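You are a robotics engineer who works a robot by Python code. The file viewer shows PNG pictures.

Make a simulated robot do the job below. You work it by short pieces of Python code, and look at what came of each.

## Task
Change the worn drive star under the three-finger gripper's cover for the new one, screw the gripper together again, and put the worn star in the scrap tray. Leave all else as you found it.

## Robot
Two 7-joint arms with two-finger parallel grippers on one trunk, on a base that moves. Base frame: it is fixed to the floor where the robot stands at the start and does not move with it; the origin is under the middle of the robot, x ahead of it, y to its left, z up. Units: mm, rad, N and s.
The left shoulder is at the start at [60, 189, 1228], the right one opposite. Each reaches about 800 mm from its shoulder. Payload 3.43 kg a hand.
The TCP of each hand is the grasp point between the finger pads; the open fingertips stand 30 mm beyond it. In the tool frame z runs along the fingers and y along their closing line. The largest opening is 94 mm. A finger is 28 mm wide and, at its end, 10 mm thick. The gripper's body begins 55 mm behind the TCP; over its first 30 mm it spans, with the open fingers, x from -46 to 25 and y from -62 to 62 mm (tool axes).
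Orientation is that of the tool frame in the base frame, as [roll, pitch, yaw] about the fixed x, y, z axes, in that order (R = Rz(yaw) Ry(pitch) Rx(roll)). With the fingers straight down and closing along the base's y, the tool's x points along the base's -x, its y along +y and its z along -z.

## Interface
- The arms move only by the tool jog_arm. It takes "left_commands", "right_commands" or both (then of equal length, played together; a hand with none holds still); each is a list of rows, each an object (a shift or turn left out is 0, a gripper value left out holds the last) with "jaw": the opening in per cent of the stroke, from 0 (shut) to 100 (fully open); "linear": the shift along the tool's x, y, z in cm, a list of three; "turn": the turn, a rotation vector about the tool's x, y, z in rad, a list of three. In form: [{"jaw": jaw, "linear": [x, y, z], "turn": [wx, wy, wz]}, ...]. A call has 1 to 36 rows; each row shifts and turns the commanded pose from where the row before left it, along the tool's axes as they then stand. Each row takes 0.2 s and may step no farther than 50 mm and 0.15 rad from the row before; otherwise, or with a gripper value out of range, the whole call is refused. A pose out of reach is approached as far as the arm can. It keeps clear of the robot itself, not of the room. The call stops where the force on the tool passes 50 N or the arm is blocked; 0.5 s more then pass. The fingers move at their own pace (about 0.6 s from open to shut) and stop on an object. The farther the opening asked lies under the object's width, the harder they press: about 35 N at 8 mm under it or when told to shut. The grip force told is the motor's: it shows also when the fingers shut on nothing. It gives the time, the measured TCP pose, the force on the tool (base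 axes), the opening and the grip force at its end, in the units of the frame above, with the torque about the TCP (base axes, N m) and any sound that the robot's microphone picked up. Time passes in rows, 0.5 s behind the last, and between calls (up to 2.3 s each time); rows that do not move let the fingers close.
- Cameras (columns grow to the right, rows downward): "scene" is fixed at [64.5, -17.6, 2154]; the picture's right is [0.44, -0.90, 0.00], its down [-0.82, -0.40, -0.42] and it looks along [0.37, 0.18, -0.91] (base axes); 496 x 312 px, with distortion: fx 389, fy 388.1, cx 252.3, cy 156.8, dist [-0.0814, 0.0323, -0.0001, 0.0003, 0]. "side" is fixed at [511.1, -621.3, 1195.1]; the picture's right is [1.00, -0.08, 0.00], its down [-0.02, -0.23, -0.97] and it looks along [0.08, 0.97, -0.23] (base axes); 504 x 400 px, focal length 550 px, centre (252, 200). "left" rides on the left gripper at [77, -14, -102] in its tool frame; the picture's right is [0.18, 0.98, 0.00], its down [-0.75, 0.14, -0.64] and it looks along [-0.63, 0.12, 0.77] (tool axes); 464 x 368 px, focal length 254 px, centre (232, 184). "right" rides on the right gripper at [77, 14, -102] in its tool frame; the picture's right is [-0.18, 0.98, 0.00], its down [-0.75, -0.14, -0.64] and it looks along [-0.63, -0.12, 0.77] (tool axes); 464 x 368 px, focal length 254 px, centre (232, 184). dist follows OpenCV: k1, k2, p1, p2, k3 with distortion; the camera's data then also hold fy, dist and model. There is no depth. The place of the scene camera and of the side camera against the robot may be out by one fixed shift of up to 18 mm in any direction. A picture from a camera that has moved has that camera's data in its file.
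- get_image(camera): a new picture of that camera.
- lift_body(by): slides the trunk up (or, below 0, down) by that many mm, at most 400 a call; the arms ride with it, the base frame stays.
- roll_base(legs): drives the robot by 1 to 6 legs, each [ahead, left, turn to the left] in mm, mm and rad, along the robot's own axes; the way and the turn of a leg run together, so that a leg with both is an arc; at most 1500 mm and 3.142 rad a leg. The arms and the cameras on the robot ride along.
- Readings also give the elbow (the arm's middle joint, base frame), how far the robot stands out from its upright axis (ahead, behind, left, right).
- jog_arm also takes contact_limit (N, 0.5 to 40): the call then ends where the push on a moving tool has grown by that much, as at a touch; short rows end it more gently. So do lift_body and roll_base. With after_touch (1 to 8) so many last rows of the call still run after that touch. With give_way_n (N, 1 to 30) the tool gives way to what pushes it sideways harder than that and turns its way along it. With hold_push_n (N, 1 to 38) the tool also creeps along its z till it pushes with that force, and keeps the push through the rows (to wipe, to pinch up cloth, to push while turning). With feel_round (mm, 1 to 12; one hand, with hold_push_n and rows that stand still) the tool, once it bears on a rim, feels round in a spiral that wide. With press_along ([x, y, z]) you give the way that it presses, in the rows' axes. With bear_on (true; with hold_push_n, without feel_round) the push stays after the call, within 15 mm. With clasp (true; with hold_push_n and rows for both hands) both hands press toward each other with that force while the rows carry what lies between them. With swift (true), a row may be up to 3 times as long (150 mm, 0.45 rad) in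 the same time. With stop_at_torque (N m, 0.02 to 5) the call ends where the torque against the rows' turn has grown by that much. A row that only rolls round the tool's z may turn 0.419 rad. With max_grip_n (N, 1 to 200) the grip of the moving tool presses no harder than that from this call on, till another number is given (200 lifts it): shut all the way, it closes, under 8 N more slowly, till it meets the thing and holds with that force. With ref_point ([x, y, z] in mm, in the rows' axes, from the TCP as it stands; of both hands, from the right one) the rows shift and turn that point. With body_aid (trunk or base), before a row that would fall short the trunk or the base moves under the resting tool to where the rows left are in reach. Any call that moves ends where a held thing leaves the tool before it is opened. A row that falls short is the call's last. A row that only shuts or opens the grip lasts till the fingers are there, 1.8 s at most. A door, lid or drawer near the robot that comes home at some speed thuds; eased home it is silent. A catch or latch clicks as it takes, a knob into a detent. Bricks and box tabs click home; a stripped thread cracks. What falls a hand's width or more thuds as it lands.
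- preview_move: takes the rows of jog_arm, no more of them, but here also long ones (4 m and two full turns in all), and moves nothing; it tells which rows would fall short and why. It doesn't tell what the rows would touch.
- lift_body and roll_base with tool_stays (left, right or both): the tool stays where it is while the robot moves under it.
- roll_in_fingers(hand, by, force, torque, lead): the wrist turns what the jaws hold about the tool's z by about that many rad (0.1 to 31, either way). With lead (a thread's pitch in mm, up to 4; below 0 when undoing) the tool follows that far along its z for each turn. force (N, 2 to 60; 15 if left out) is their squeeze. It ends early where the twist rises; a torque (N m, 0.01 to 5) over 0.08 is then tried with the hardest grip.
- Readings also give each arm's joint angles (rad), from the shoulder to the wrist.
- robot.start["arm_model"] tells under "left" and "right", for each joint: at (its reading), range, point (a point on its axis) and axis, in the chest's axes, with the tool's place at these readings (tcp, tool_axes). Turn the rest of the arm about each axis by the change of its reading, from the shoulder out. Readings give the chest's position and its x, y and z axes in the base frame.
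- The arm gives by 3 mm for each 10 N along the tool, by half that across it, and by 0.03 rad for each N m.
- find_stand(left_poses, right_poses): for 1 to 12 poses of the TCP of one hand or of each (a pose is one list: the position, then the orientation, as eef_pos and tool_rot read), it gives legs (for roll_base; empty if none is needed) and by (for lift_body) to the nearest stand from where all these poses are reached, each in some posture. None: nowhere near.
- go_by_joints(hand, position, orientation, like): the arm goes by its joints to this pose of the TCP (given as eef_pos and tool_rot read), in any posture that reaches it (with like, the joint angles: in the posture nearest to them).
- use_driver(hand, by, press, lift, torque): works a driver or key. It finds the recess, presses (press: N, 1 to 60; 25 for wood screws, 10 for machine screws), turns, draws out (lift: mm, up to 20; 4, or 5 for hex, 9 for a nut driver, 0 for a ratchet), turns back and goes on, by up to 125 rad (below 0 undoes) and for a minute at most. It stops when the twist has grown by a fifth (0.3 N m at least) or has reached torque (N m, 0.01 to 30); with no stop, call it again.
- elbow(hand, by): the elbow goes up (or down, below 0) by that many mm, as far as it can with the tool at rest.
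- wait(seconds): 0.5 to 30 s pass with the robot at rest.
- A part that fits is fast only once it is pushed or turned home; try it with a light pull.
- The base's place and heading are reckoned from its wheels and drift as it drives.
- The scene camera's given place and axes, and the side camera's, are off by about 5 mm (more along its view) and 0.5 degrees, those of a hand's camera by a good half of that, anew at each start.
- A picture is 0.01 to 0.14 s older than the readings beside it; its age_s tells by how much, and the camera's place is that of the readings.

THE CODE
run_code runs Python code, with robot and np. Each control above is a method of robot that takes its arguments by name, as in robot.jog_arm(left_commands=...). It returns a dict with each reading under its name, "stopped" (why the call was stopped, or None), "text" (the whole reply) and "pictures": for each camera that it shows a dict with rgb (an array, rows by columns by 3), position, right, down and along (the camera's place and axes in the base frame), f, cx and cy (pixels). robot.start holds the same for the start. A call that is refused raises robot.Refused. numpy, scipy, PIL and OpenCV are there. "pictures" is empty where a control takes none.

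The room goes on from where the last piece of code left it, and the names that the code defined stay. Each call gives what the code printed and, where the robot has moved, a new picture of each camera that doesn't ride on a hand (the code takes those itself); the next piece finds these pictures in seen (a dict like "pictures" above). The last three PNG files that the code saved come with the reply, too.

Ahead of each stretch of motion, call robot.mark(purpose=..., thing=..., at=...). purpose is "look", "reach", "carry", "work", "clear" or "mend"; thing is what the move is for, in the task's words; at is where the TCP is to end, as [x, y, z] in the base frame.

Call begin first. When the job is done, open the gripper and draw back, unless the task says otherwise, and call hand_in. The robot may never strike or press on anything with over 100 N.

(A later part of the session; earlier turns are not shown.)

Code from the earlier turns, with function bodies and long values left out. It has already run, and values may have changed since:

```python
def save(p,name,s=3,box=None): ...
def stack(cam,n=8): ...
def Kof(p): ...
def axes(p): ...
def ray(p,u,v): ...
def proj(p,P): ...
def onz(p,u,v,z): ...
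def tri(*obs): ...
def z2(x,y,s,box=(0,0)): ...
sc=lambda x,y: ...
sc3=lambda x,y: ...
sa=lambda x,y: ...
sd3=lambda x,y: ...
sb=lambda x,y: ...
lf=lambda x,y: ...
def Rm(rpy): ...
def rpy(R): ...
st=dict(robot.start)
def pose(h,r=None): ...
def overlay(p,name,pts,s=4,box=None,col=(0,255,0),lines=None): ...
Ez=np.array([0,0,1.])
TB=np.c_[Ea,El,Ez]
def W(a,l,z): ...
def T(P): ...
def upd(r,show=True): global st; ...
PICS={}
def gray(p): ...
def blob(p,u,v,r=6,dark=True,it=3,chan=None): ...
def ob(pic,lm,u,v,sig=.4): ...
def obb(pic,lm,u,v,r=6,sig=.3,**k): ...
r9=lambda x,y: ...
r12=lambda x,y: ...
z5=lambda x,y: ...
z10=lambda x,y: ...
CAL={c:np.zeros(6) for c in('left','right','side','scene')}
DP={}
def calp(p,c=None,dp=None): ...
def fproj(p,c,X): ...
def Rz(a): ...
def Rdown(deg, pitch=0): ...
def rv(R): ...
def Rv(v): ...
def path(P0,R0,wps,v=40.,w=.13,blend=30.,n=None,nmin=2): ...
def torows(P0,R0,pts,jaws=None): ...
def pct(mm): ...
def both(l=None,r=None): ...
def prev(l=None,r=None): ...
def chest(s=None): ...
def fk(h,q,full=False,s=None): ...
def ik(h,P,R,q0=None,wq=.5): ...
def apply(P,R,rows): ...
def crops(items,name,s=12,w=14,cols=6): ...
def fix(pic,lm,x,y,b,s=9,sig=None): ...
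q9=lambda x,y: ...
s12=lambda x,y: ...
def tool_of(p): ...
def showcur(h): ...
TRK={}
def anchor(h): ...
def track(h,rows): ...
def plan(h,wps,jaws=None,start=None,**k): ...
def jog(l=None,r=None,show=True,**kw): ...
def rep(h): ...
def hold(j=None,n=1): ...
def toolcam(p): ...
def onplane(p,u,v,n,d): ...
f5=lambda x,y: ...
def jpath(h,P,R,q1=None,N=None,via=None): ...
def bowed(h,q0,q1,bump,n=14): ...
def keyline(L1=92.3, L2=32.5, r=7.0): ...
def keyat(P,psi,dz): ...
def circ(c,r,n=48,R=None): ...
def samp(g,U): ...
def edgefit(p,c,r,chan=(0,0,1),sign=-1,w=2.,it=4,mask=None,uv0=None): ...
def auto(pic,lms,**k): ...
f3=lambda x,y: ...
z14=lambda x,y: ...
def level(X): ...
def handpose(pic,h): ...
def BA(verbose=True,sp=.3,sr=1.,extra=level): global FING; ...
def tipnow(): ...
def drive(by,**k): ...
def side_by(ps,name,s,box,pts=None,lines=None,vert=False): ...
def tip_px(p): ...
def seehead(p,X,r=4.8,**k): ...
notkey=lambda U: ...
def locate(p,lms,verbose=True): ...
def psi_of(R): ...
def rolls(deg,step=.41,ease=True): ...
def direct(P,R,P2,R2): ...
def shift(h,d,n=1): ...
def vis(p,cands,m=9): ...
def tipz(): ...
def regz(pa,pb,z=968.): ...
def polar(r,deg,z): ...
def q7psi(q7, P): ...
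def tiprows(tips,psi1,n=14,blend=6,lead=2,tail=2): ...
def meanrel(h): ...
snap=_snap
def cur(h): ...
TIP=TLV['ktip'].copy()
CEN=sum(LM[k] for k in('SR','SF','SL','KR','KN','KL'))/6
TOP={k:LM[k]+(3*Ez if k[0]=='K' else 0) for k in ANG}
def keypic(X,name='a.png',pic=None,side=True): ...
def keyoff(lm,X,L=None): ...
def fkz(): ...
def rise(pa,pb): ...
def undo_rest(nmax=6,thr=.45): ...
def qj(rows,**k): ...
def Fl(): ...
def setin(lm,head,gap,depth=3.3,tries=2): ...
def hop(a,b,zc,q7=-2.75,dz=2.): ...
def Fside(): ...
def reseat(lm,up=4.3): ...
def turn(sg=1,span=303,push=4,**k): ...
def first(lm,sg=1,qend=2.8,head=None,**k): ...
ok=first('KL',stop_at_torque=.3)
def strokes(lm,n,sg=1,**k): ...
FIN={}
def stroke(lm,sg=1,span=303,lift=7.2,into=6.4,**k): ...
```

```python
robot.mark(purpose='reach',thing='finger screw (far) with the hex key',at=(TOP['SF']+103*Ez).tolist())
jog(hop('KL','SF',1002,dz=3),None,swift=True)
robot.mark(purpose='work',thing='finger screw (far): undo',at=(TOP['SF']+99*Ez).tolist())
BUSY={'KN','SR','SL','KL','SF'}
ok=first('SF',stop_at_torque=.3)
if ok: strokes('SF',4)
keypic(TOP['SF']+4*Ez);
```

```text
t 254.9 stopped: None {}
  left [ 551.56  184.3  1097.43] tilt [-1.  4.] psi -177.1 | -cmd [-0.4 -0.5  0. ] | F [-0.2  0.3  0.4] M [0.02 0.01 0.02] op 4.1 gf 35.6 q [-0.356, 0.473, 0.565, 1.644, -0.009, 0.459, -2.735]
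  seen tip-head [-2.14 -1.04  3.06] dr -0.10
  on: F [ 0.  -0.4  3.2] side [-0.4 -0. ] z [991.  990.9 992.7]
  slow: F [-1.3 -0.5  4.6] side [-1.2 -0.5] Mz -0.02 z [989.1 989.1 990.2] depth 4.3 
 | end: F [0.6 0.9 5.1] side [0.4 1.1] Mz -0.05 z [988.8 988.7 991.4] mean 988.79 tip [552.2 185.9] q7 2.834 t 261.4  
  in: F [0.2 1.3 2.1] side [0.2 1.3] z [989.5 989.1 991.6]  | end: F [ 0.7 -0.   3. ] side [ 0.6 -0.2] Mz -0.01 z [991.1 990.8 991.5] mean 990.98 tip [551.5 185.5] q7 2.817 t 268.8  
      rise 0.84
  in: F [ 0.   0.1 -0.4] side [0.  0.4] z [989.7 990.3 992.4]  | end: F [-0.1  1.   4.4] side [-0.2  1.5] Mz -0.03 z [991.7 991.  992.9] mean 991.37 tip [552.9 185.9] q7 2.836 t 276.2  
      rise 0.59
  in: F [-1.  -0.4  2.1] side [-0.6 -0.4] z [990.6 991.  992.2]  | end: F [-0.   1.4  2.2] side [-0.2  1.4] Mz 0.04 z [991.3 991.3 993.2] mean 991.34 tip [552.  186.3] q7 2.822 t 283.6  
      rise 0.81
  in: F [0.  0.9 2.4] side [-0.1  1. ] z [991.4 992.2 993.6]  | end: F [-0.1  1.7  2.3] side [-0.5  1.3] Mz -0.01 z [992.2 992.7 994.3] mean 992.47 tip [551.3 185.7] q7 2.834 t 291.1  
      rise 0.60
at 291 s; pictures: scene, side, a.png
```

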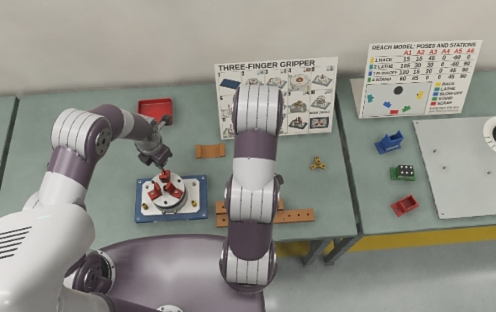

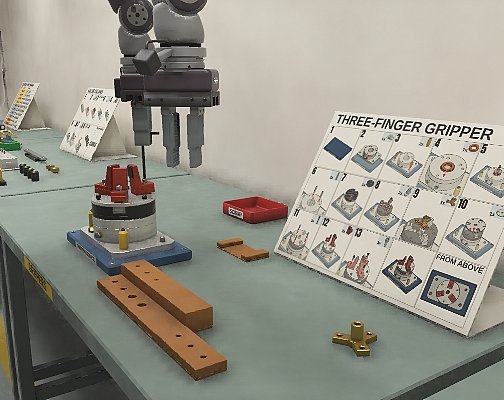

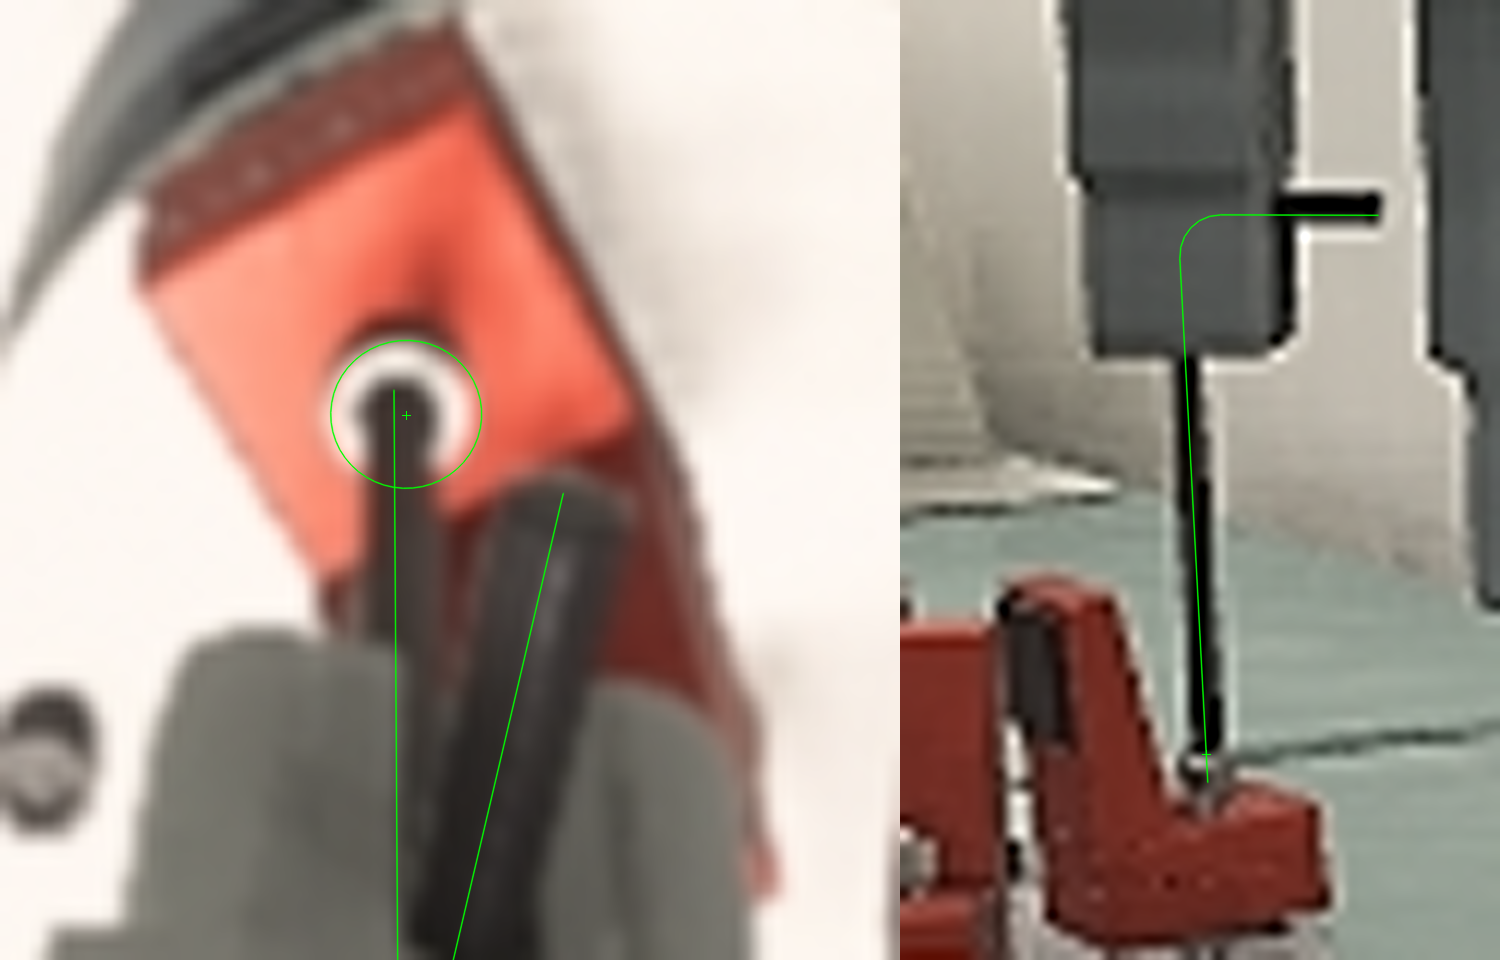

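```python
robot.mark(purpose='reach',thing='cover screw (far right) with the hex key',at=(TOP['KR']+103*Ez).tolist())
jog(hop('SF','KR',1004,dz=3),None,swift=True)
robot.mark(purpose='work',thing='cover screw (far right): undo',at=(TOP['KR']+99*Ez).tolist())
BUSY={'KN','SR','SL','KL','SF','KR'}
ok=first('KR',stop_at_torque=.3)
if ok: strokes('KR',4)
keypic(TOP['KR']+4*Ez);
```

```text
t 295.7 stopped: None {}
  left [ 533.72  142.43 1075.69] tilt [-3. -7.] psi 176.0 | -cmd [ 0.7 -0.3 -1.1] | F [0.4 0.8 0.2] M [-0.01 -0.02  0.03] op 4.1 gf 35.3 q [-0.469, 0.499, 0.635, 1.585, 0.019, 0.421, -2.77]
  seen tip-head [ 0.65 -1.27  0.87] dr -0.21
  on: F [ 0.2  1.2 -0.9] side [0.2 0.5] z [971.8 971.6 972.9]
  slow: F [-0.9  1.5  6.4] side [-0.6  1.9] Mz 0.0 z [968.6 968.2 969.2] depth 5.4 
 | end: F [-0.4  0.8  6.2] side [0.  1.3] Mz -0.04 z [969.6 969.7 969.7] mean 969.66 tip [532.3 143.4] q7 2.824 t 302.5  
  in: F [ 1.4 -0.3  0.2] side [ 1.5 -0.4] z [969.1 969.1 970.9]  | end: F [ 0.5 -0.6  5.4] side [ 1.1 -0.6] Mz -0.05 z [970.8 970.5 971.4] mean 970.64 tip [532.  142.9] q7 2.806 t 309.9  
      rise 0.80
  in: F [ 0.6  0.7 11.8] side [-0.1  1.1] z [974.  973.8 975.4]  MISSED
  seen tip-head [-1.06  0.76 -0.7 ] dr -0.26
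  reseat: F [-0.2  1.1  3.5] z [970.7 970.3 971.2]
 | end: F [0.1 1.8 5.5] side [0.2 1.5] Mz 0.0 z [970.6 970.7 971.6] mean 970.69 tip [533.  143.2] q7 2.822 t 318.2  
      rise 0.64
  in: F [ 1.   1.1 -0.4] side [1.5 1.1] z [971.  970.7 971.4]  | end: F [1.5 0.1 2.2] side [1.6 0.3] Mz -0.04 z [972.  972.  972.2] mean 972.01 tip [531.1 142.5] q7 2.81 t 325.8  
      rise 0.77
  in: F [0.7 2.  0.4] side [0.4 1.5] z [971.8 971.9 972.6]  | end: F [-0.9  0.8  3.4] side [-0.6  0.4] Mz 0.03 z [972.1 972.  972.9] mean 972.06 tip [531.8 142.8] q7 2.798 t 333.3  
      rise 0.83
at 333 s; pictures: scene, side, a.png
```

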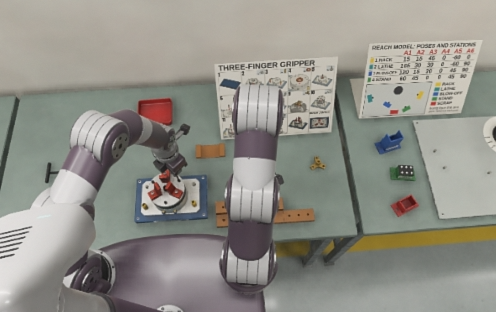

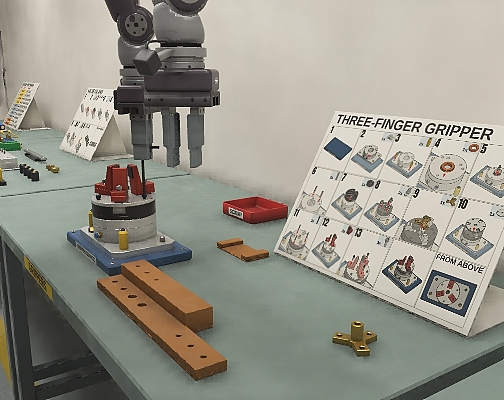

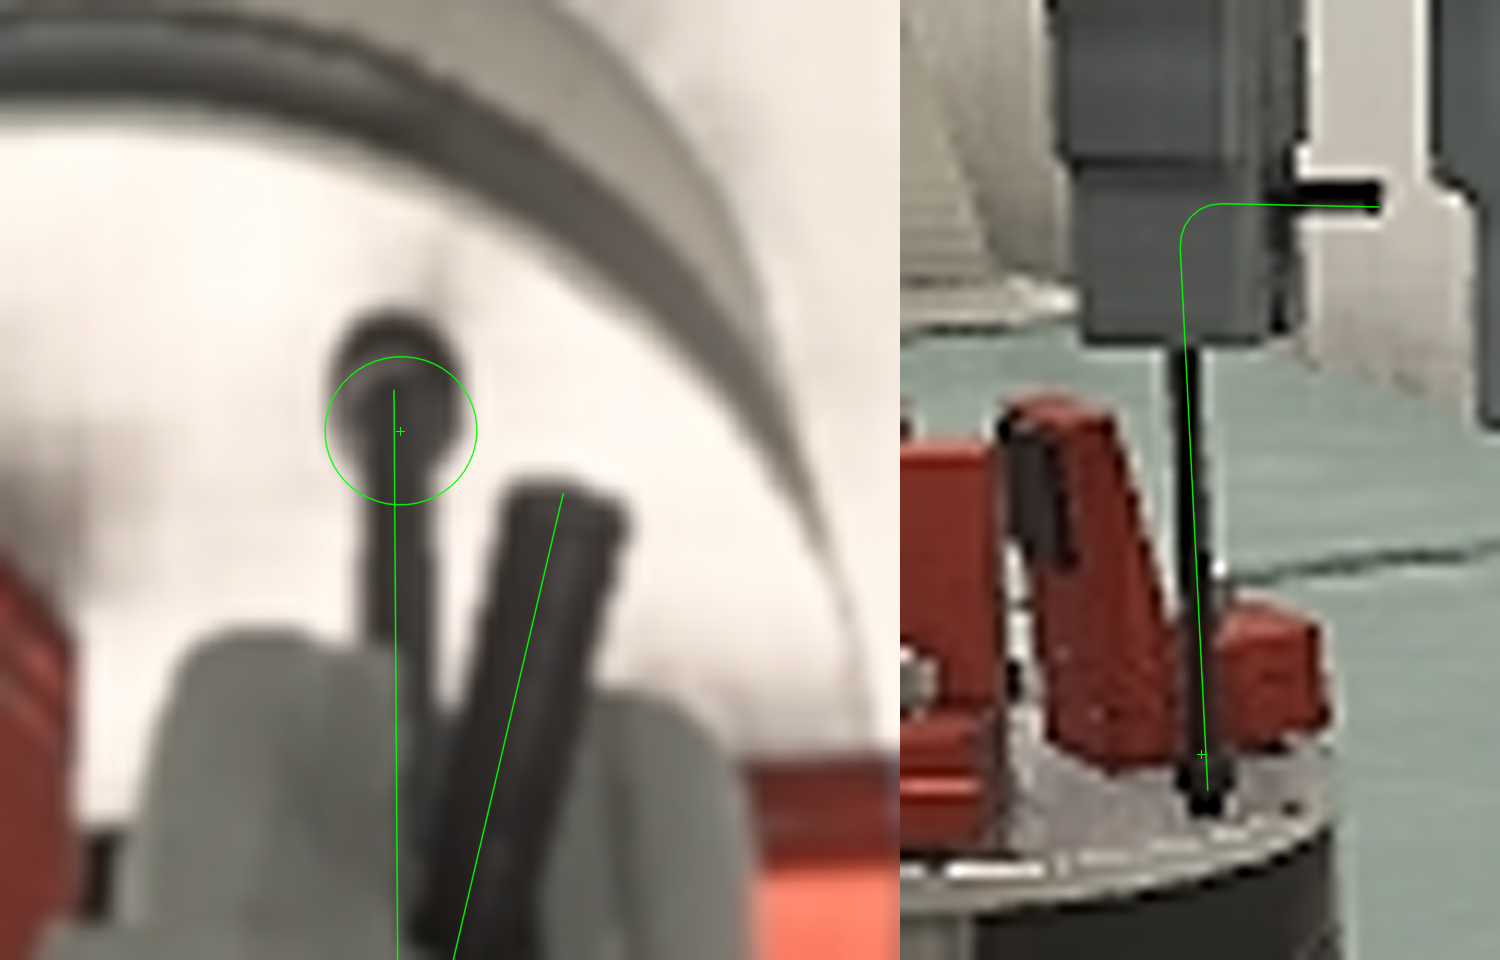

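```python
def cal2(n):
    p=PICS[n]; return calp(p,CAL[p['cam']]+DP.get(n,0))
def rad(P,deg):
    d=T(P-np.r_[CEN[:2],0]); c,s=np.cos(np.radians(deg)),np.sin(np.radians(deg)); return np.array([c*d[0]+s*d[1],-s*d[0]+c*d[1],d[2]])
def unrad(v,deg):
    c,s=np.cos(np.radians(deg)),np.sin(np.radians(deg)); v=np.atleast_2d(np.array(v,float))
    return np.r_[CEN[:2],0]+np.c_[c*v[:,0]-s*v[:,1],s*v[:,0]+c*v[:,1],v[:,2]]@TB.T
q=cal2('L4'); g=lambda x,y:z2(x,y,14,(205,70))
for xy in[(135,25),(520,5),(530,380),(178,415)]: print('foot',rad(onz(q,*g(*xy),987.5),-120))
for z in(1026,1030,1034):
    print(z,[rad(onz(q,*g(*xy),z),-120)[:2].round(1).tolist() for xy in[(643,190),(808,187),(795,635),(657,652)]])
def fingerlines(deg,zt=1031.):
    prof=[(20.5,969),(58,969),(58,987.5),(34.5,987.5),(29.5,zt),(20.5,zt),(20.5,969)]
    return [unrad([(r,s*14,z) for r,z in prof],deg) for s in(1,-1)]+[unrad([(r,14,z),(r,-14,z)],deg) for r,z in prof]
ln=sum([fingerlines(a) for a in(0,120,-120)],[])+[circ(np.r_[CEN[:2],z],60,90) for z in(967.8,)]
overlay(cal2('L4'),'a.png',None,8,(200,0,350,140),lines=ln); overlay(cal2('S0'),'b.png',None,14,(85,155,165,235),lines=ln); overlay(cal2('L2'),'c.png',None,8,(85,30,225,170),lines=ln);
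```

```text
foot [ 58.28 -12.44 987.5 ]
foot [ 34.03 -11.87 987.5 ]
foot [ 34.48  12.02 987.5 ]
foot [ 58.28  12.67 987.5 ]
1026 [[28.6, -12.8], [19.7, -12.3], [20.3, 13.5], [28.4, 14.0]]
1030 [[28.8, -14.1], [20.1, -13.6], [20.7, 11.7], [28.7, 12.1]]
1034 [[29.0, -15.5], [20.5, -15.0], [21.1, 9.8], [28.9, 10.3]]
at 333 s; pictures: a.png, b.png, c.png
```

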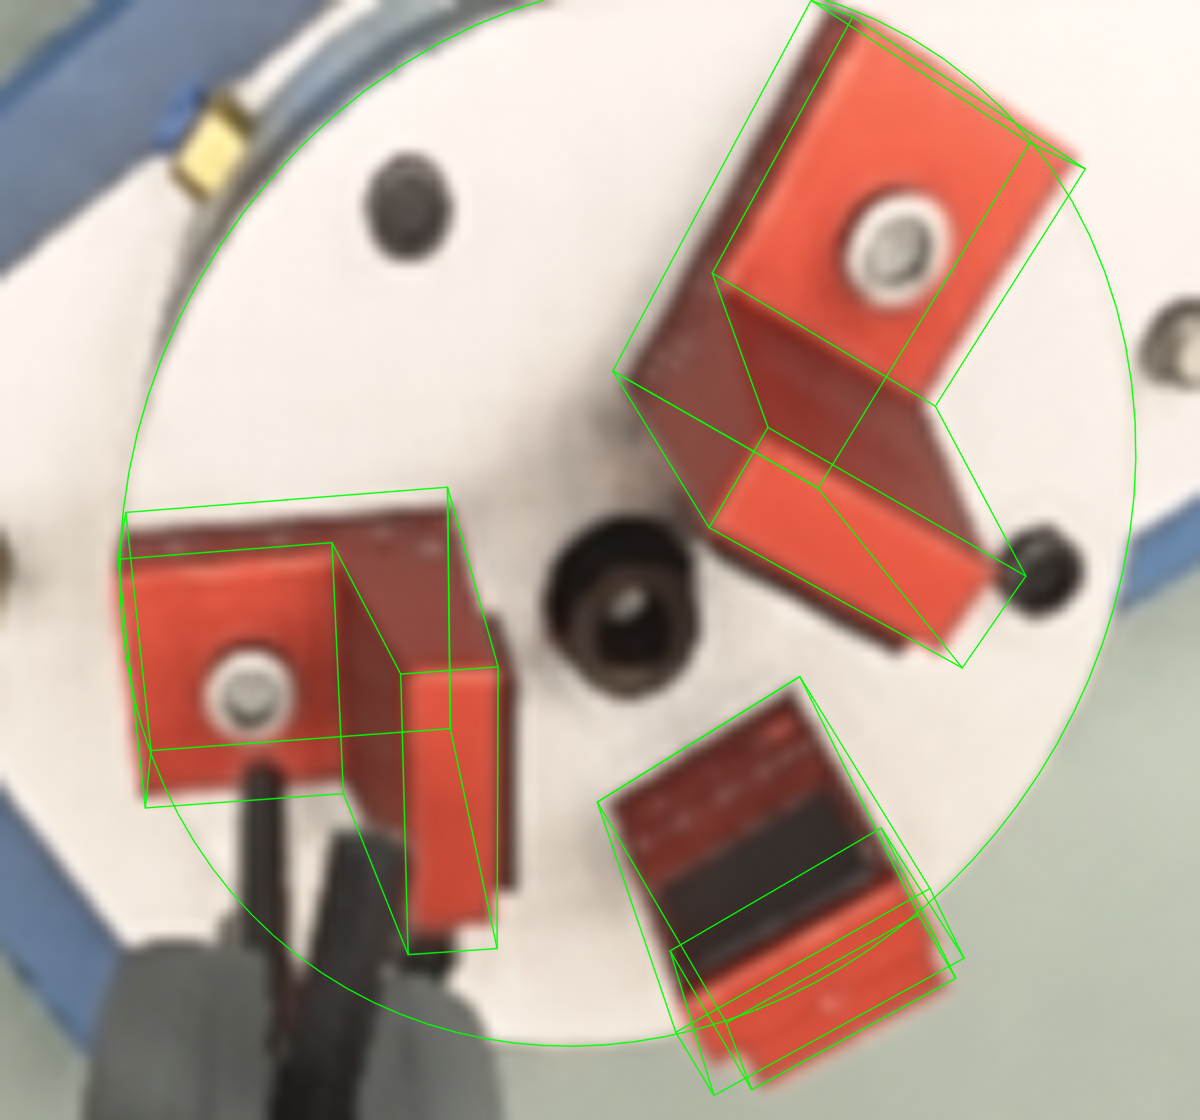

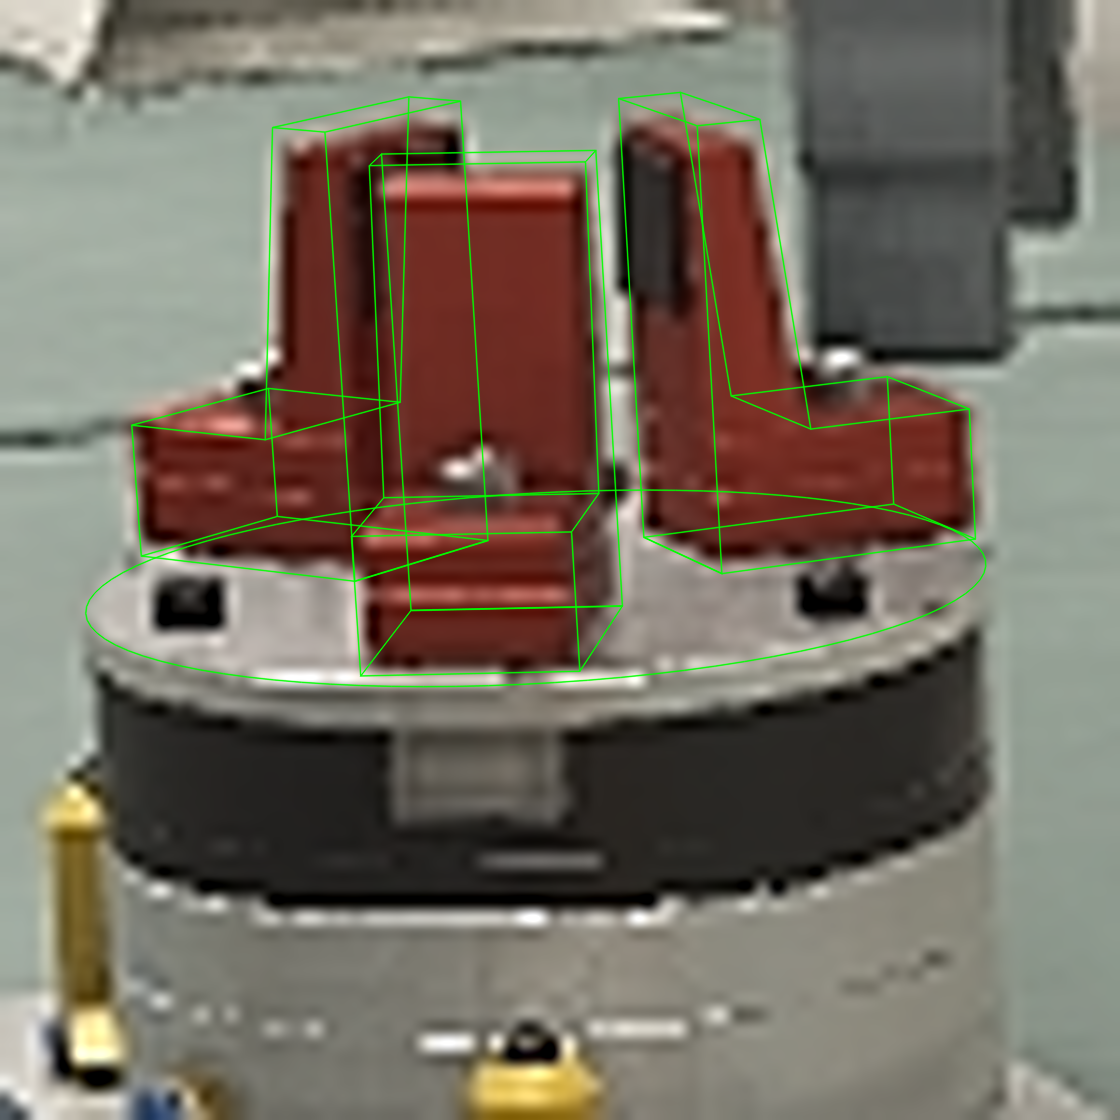

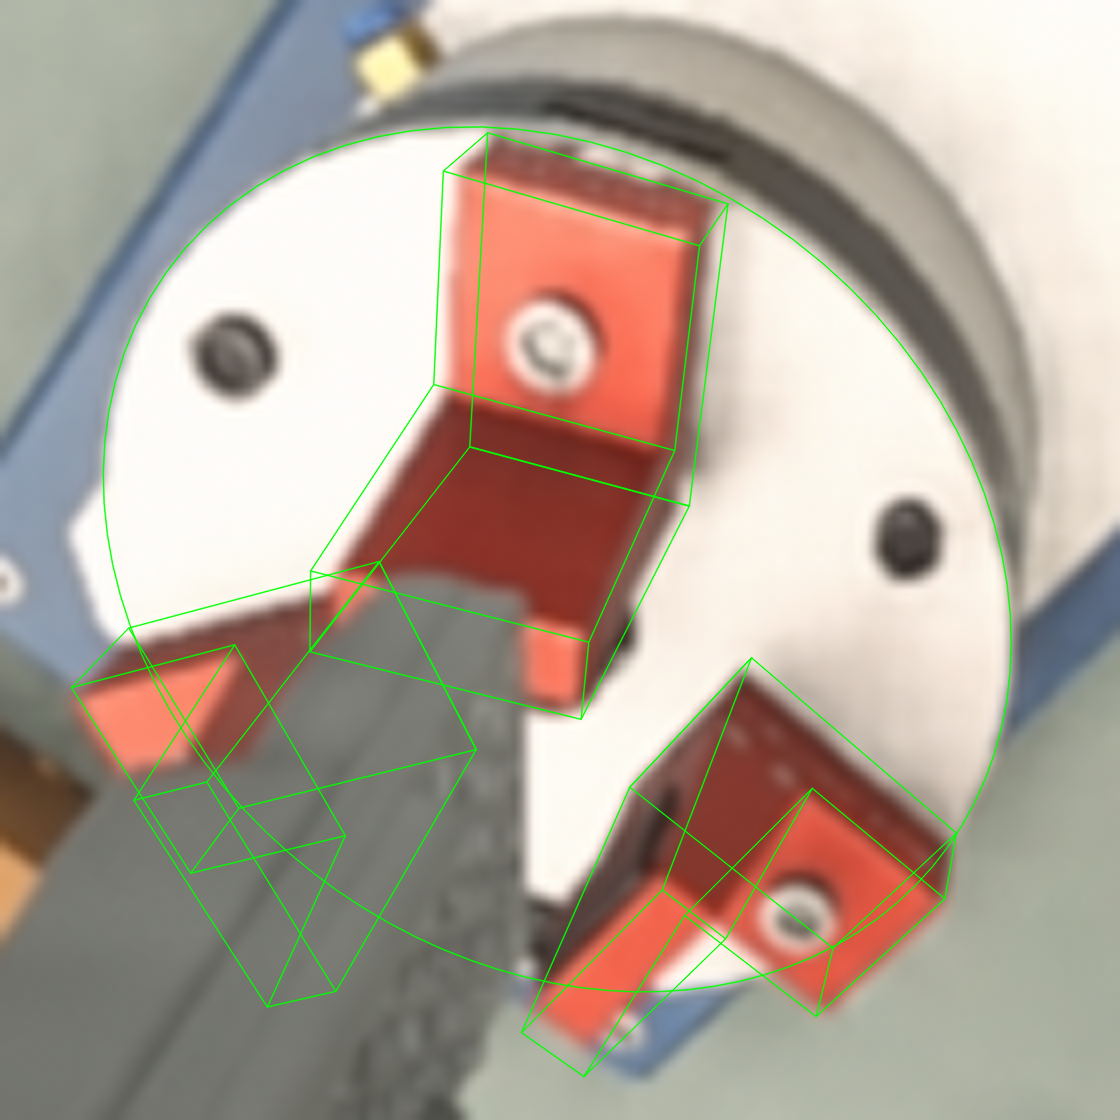

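```python
def fingerlines(deg,X=None):
    prof=[(20.5,971),(58.3,971),(58.3,987.5),(34.3,987.5),(28.7,1027.5),(20.5,1027.5),(20.5,971)]
    return [unrad([(r,s*13,z) for r,z in prof],deg) for s in(1,-1)]+[unrad([(r,13,z),(r,-13,z)],deg) for r,z in prof]
PL,RL=TRK['left']['cmd']
LWAIT=(W(490,440,1150),Rdown(100))
ll=plan('left',[(PL+W(0,0,25),None),(PL+W(0,0,78),None),LWAIT],v=38,blend=22)
FPSI={'R':60,'F':0,'L':120}; FANG={'R':-120,'F':0,'L':120}
def fgrip(k,dz=0,r=26.): return (unrad([r,0,1036+dz],FANG[k])[0],Rdown(FPSI[k]))
anchor('right')
rr=hold(None,7)+plan('right',[fgrip('R',55),fgrip('R')],v=32,blend=30,jaws=[(0,pct(42))])
prev(ll,rr)
for k in FPSI: print(k,ik('right',*fgrip(k,50)),ik('right',fgrip(k,50)[0],Rdown(FPSI[k]-180)))
```

```text
12 19 every row is in reach
R (array([-0.65,  0.8 ,  0.02,  1.99, -0.  ,  0.34, -0.38]), 0.0021249579821124714) (array([-0.65,  0.79,  0.02,  1.99, -0.  ,  0.34,  2.76]), 0.011358455811954453)
F (array([-0.64,  0.89, -0.04,  1.81, -0.  ,  0.47,  0.65]), 0.004119058716616464) (array([-0.64,  0.89, -0.04,  1.81, -0.  ,  0.47, -2.49]), 0.0035709003844964895)
L (array([-0.74,  0.86, -0.02,  1.88, -0.  ,  0.43, -1.34]), 0.0014035651960461522) (array([-0.74,  0.86, -0.02,  1.88, -0.  ,  0.43,  1.8 ]), 0.0072114303025242275)
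at 333 s; pictures: scene, side
```

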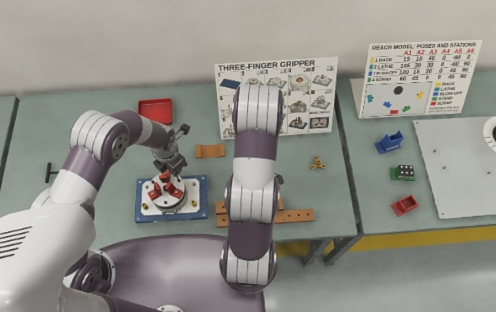

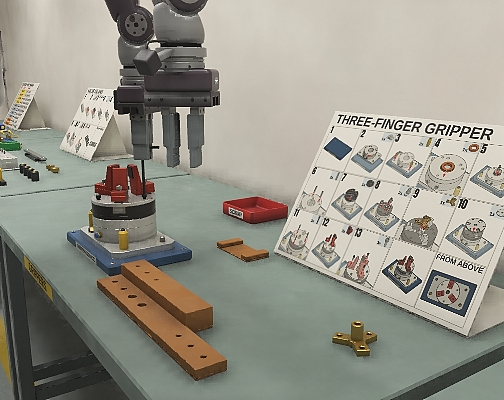

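```python
robot.mark(purpose='reach',thing='near right finger of the gripper',at=fgrip('R')[0].tolist())
jog(ll,rr)
R_=snap('right','R8'); S=snap('side')
overlay(calp(R_),'a.png',None,5,(100,0,380,200),lines=fingerlines(-120)); save(S,'b.png',10,(80,120,170,230))
```

```text
t 338.3 stopped: None {}
  left [ 494.58  441.19 1148.51] tilt [4. 3.] psi 99.6 | -cmd [ 2.3  0.6 -0.7] | F [-0.7  0.  -0.5] M [-0.02  0.04 -0.05] op 4.1 gf 35.1 q [0.394, 0.204, 0.592, 1.878, -0.002, 0.463, 1.337]
  right [ 495.23  165.56 1036.11] tilt [-2.  2.] psi 60.3 | -cmd [0.7 1.3 0.1] | F [-0.4  0.1 -1. ] M [0.   0.02 0.02] op 42.8 gf 0.1 q [-0.649, 0.892, 0.103, 1.901, 0.012, 0.244, -0.403]
at 338 s; pictures: scene, side, a.png, b.png
```

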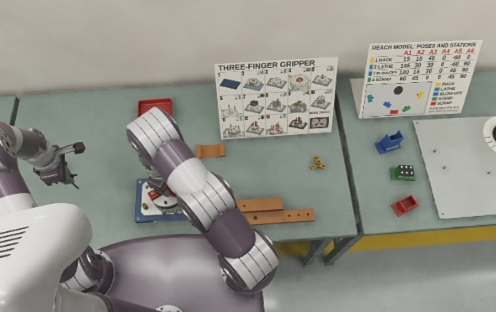

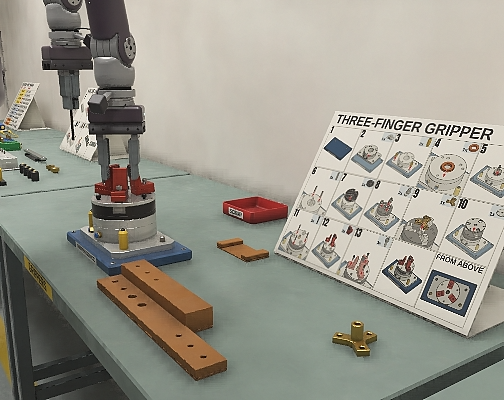

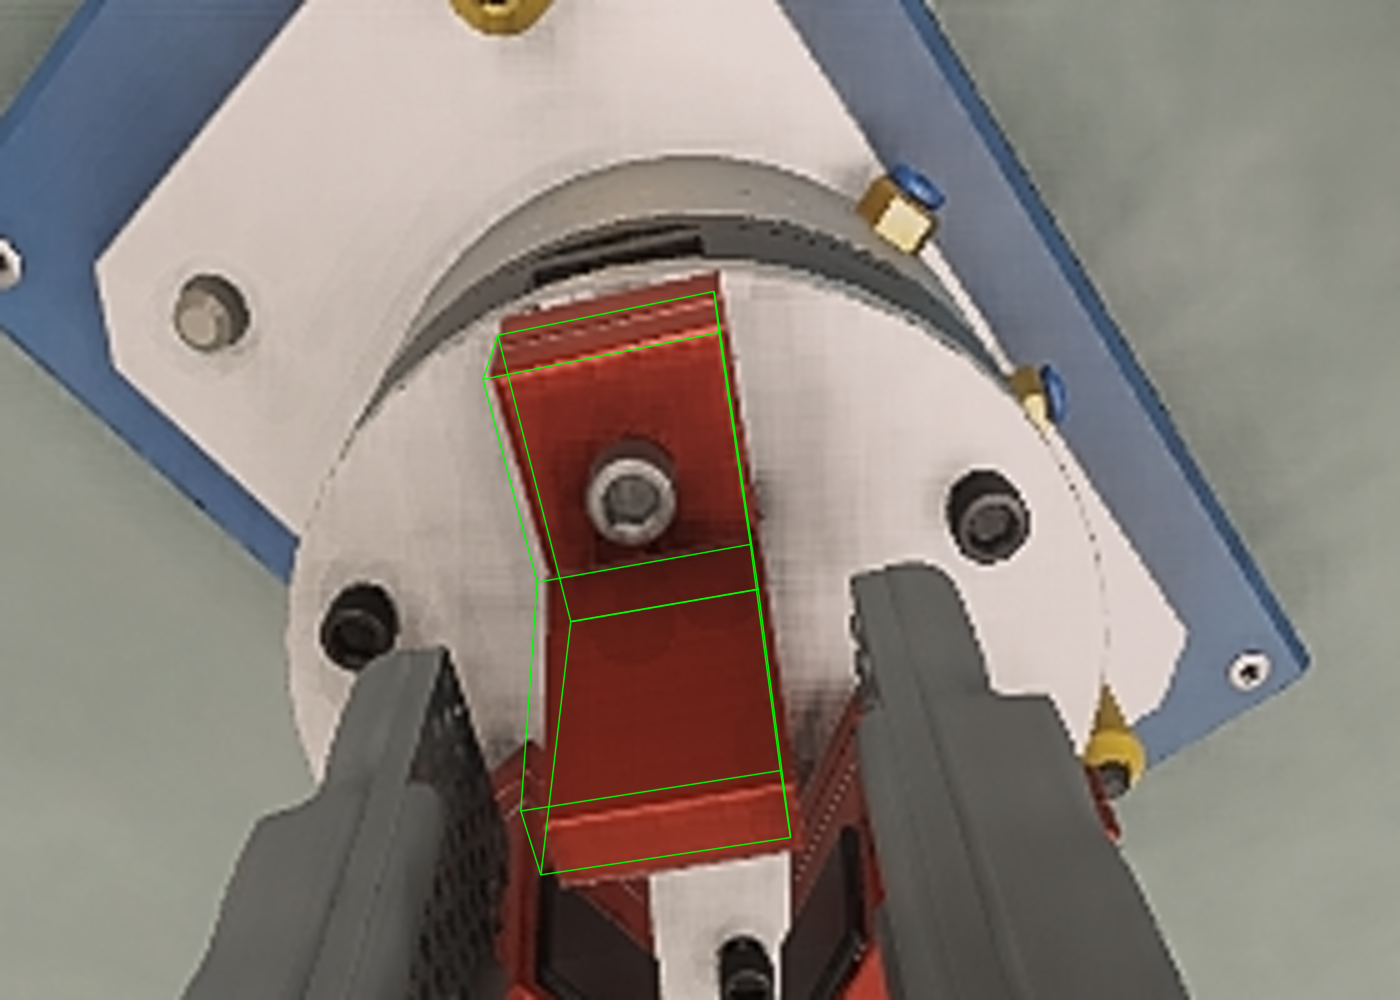

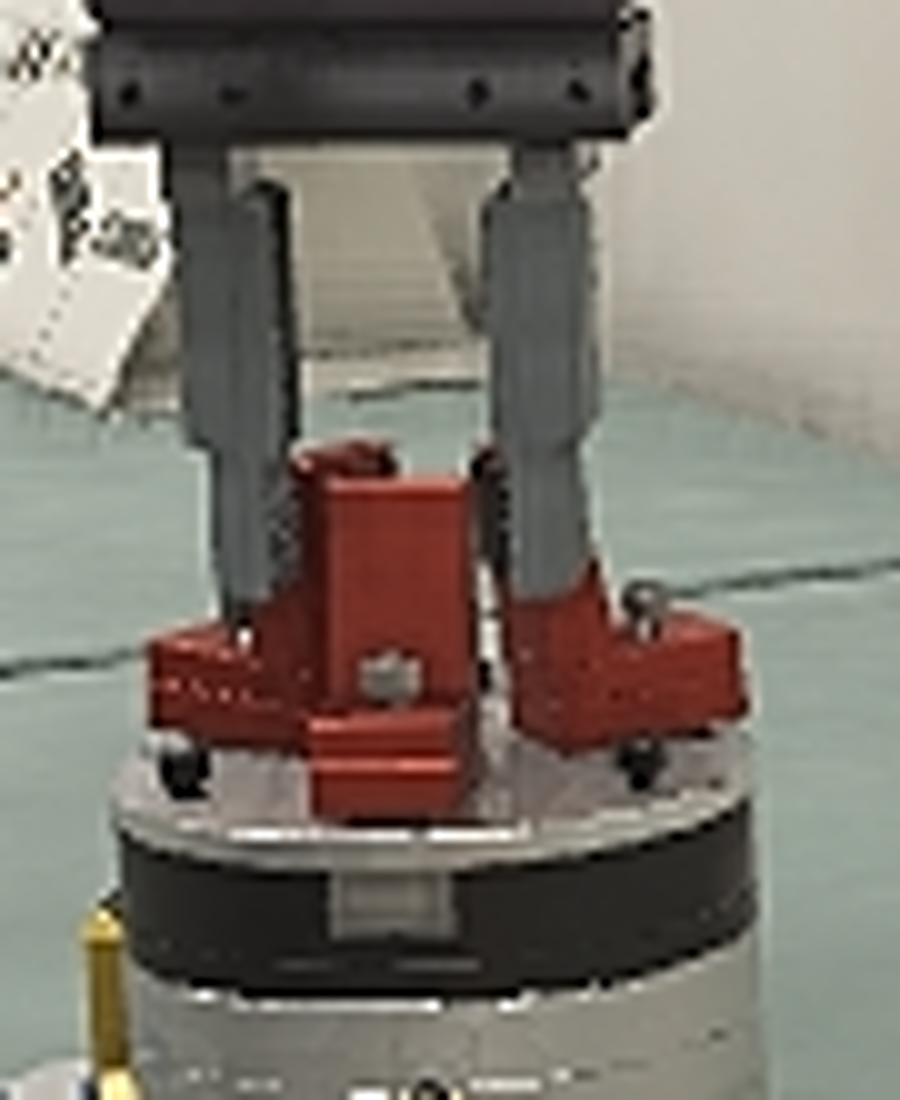

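```python
jog(None,[{'linear':[0,.06,0],'jaw':20.}]+hold(0,1))
GR={'R':cur('right')}; Rg=snap('right','R9')
robot.mark(purpose='carry',thing='near right finger with its screw',at=(GR['R'][0]+20*Ez).tolist())
jog(None,shift('right',20*Ez,4),contact_limit=8)
R_=snap('right','R10'); S=snap('side')
save(R_,'a.png',5,(100,0,380,200)); save(S,'b.png',12,(80,135,170,230))
```

```text
t 339.3 stopped: None {}
  right [ 495.17  165.36 1036.03] tilt [-2. -0.] psi 60.3 | -cmd [ 0.8  0.6 -0. ] | F [-0.1 -0.6  0.3] M [-0.   -0.02 -0.03] op 25.1 gf 34.7 q [-0.649, 0.892, 0.105, 1.901, 0.007, 0.244, -0.4]
t 340.6 stopped: None {}
  right [ 492.85  164.87 1056.2 ] tilt [-4.  0.] psi 60.3 | -cmd [-1.2  0.1  0.1] | F [ 0.7 -0.8 -0.8] M [ 0.03 -0.03  0.  ] op 25.1 gf 34.8 q [-0.649, 0.831, 0.096, 1.937, 0.007, 0.278, -0.4]
at 341 s; pictures: scene, side, a.png, b.png
```

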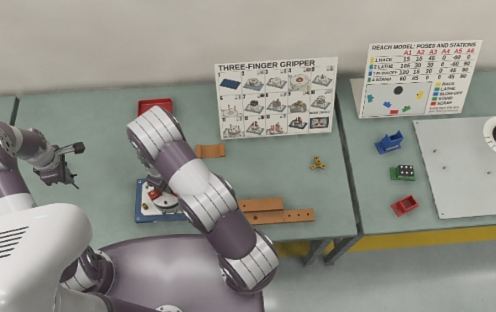

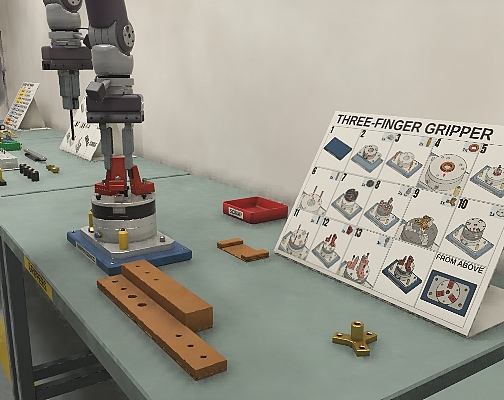

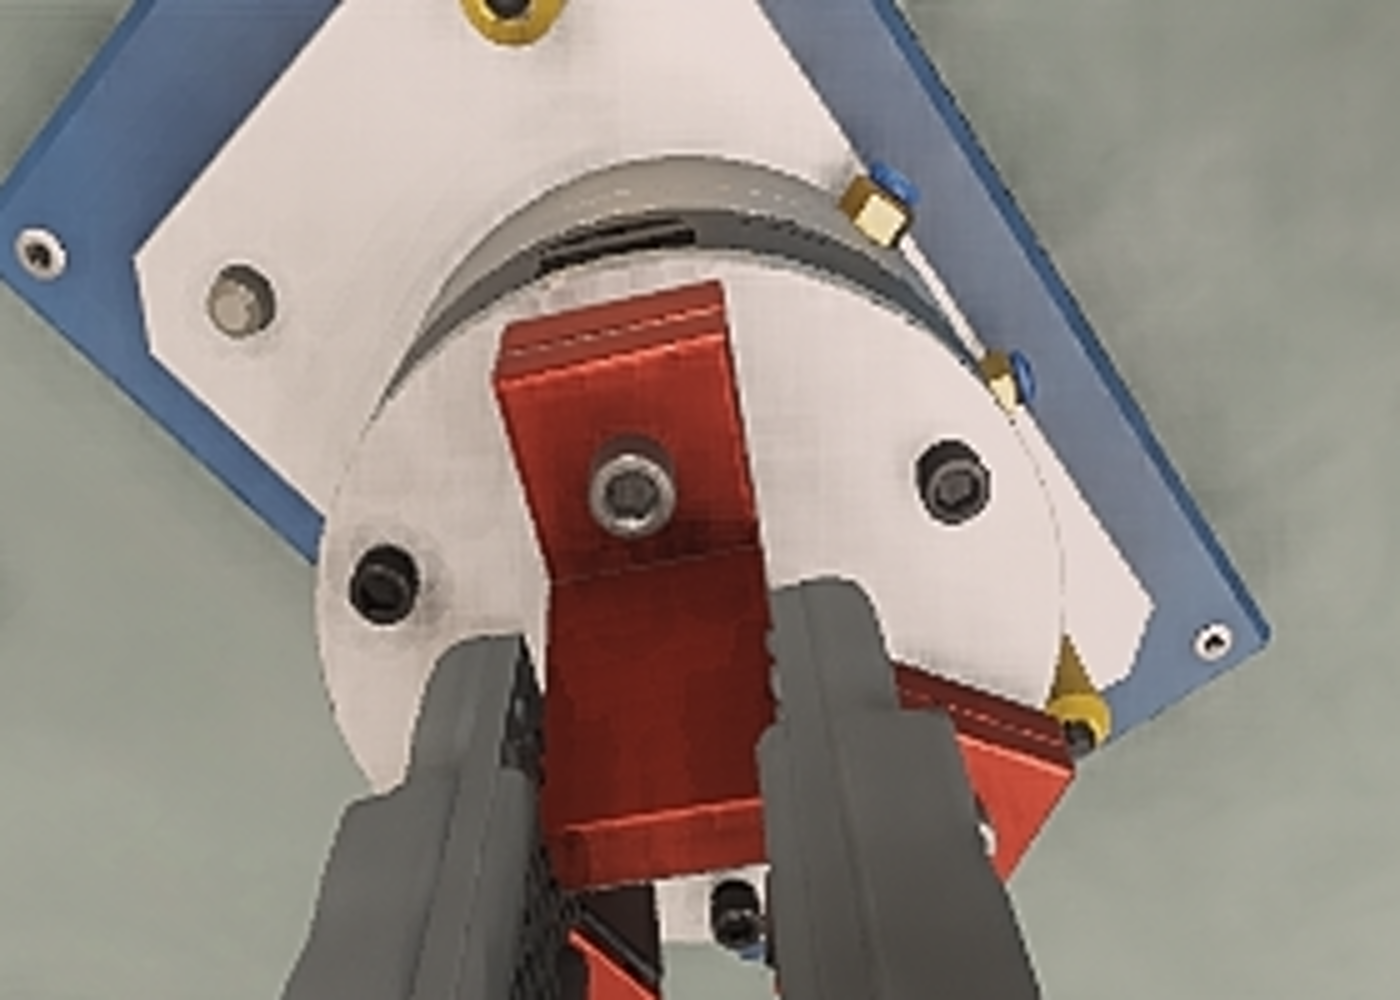

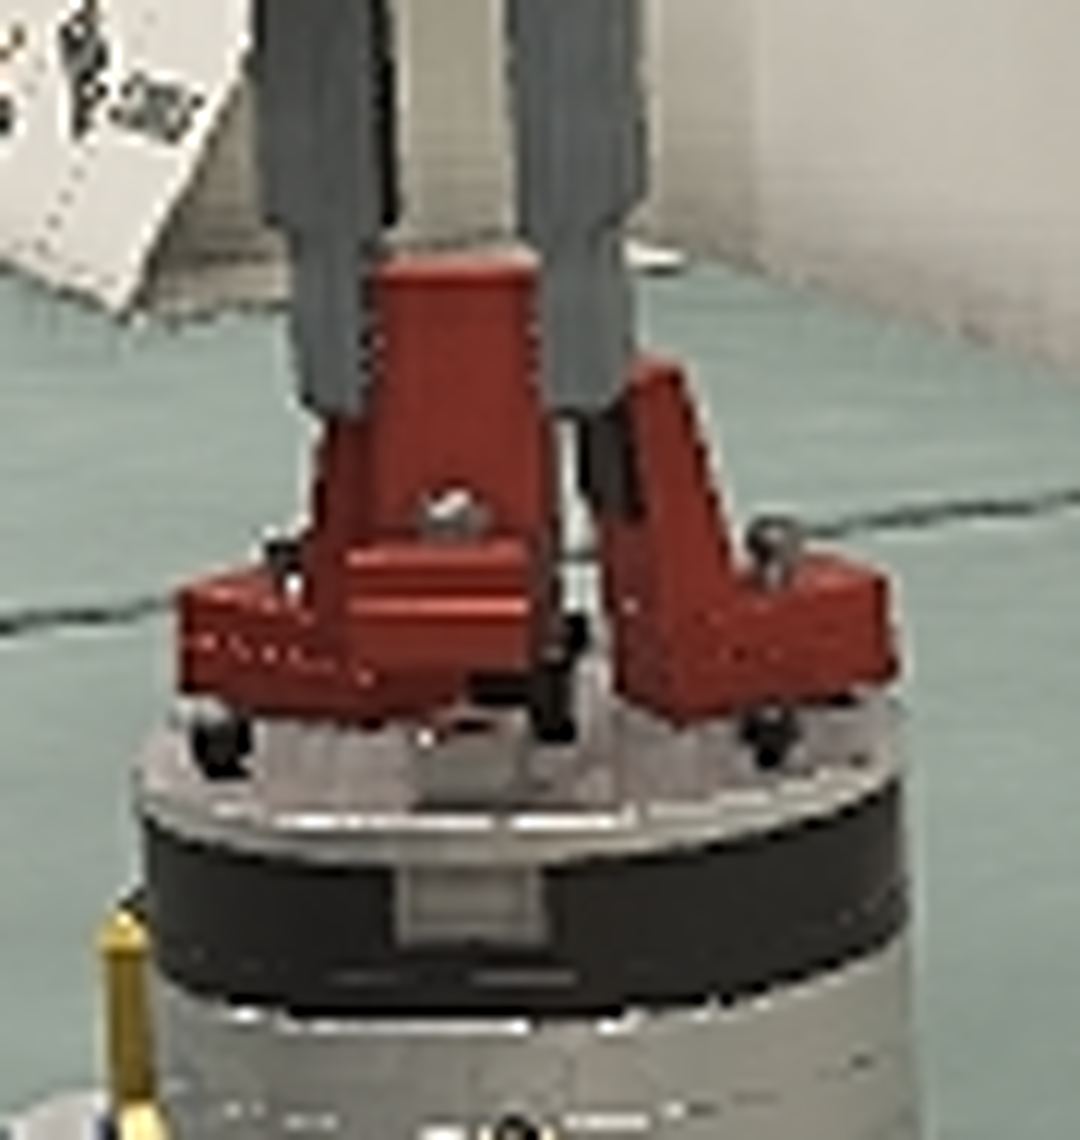

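```python
SPOT={'R':(540,-190,40),'F':(640,-200,120),'L':(545,-280,-50)}; BENCH={}
def spot(k,z): a,l,psi=SPOT[k]; return (W(a,l,z),Rdown(psi))
def setdown_finger(k,via):
    robot.mark(purpose='carry',thing='finger with its screw, to the bench',at=spot(k,926)[0].tolist())
    jog(None,plan('right',via+[spot(k,975),spot(k,934)],v=36,blend=40))
    jog(None,shift('right',-13*Ez,5),contact_limit=3)
    BENCH[k]=cur('right'); return snap('right','B'+k)
P,R=TRK['right']['cmd']
p=setdown_finger('R',[(P+W(-2,-60,12),None)]); save(p,'a.png',5,(100,0,380,200))
```

```text
t 344.3 stopped: None {}
  right [ 537.67 -190.46  933.81] tilt [-1. -1.] psi 39.9 | -cmd [-1.9 -0.4 -0.2] | F [-0.6  0.2 -0.3] M [-0.01 -0.   -0.01] op 25.1 gf 34.5 q [0.363, 1.103, 0.229, 1.731, -0.002, 0.079, -1.047]
t 345.6 stopped: stopped in row 4 (right hand): the force on the tool changed by as much as was asked; the commanded pose now lies on the row's line, as far along as the tool got {'stopped in row 4 (right hand)': "the force on the tool changed by as much as was asked; the commanded pose now lies on the row's line, as far along as the tool got"}
  right [ 539.36 -191.13  926.97] tilt [-0.  1.] psi 39.9 | -cmd [0. 0. 0.] | F [ 0.9  0.4 -0.3] M [ 0.01 -0.04 -0.02] op 25.1 gf 34.8 q [0.361, 1.126, 0.229, 1.709, 0.002, 0.079, -1.049]
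at 346 s; pictures: scene, side, a.png
```

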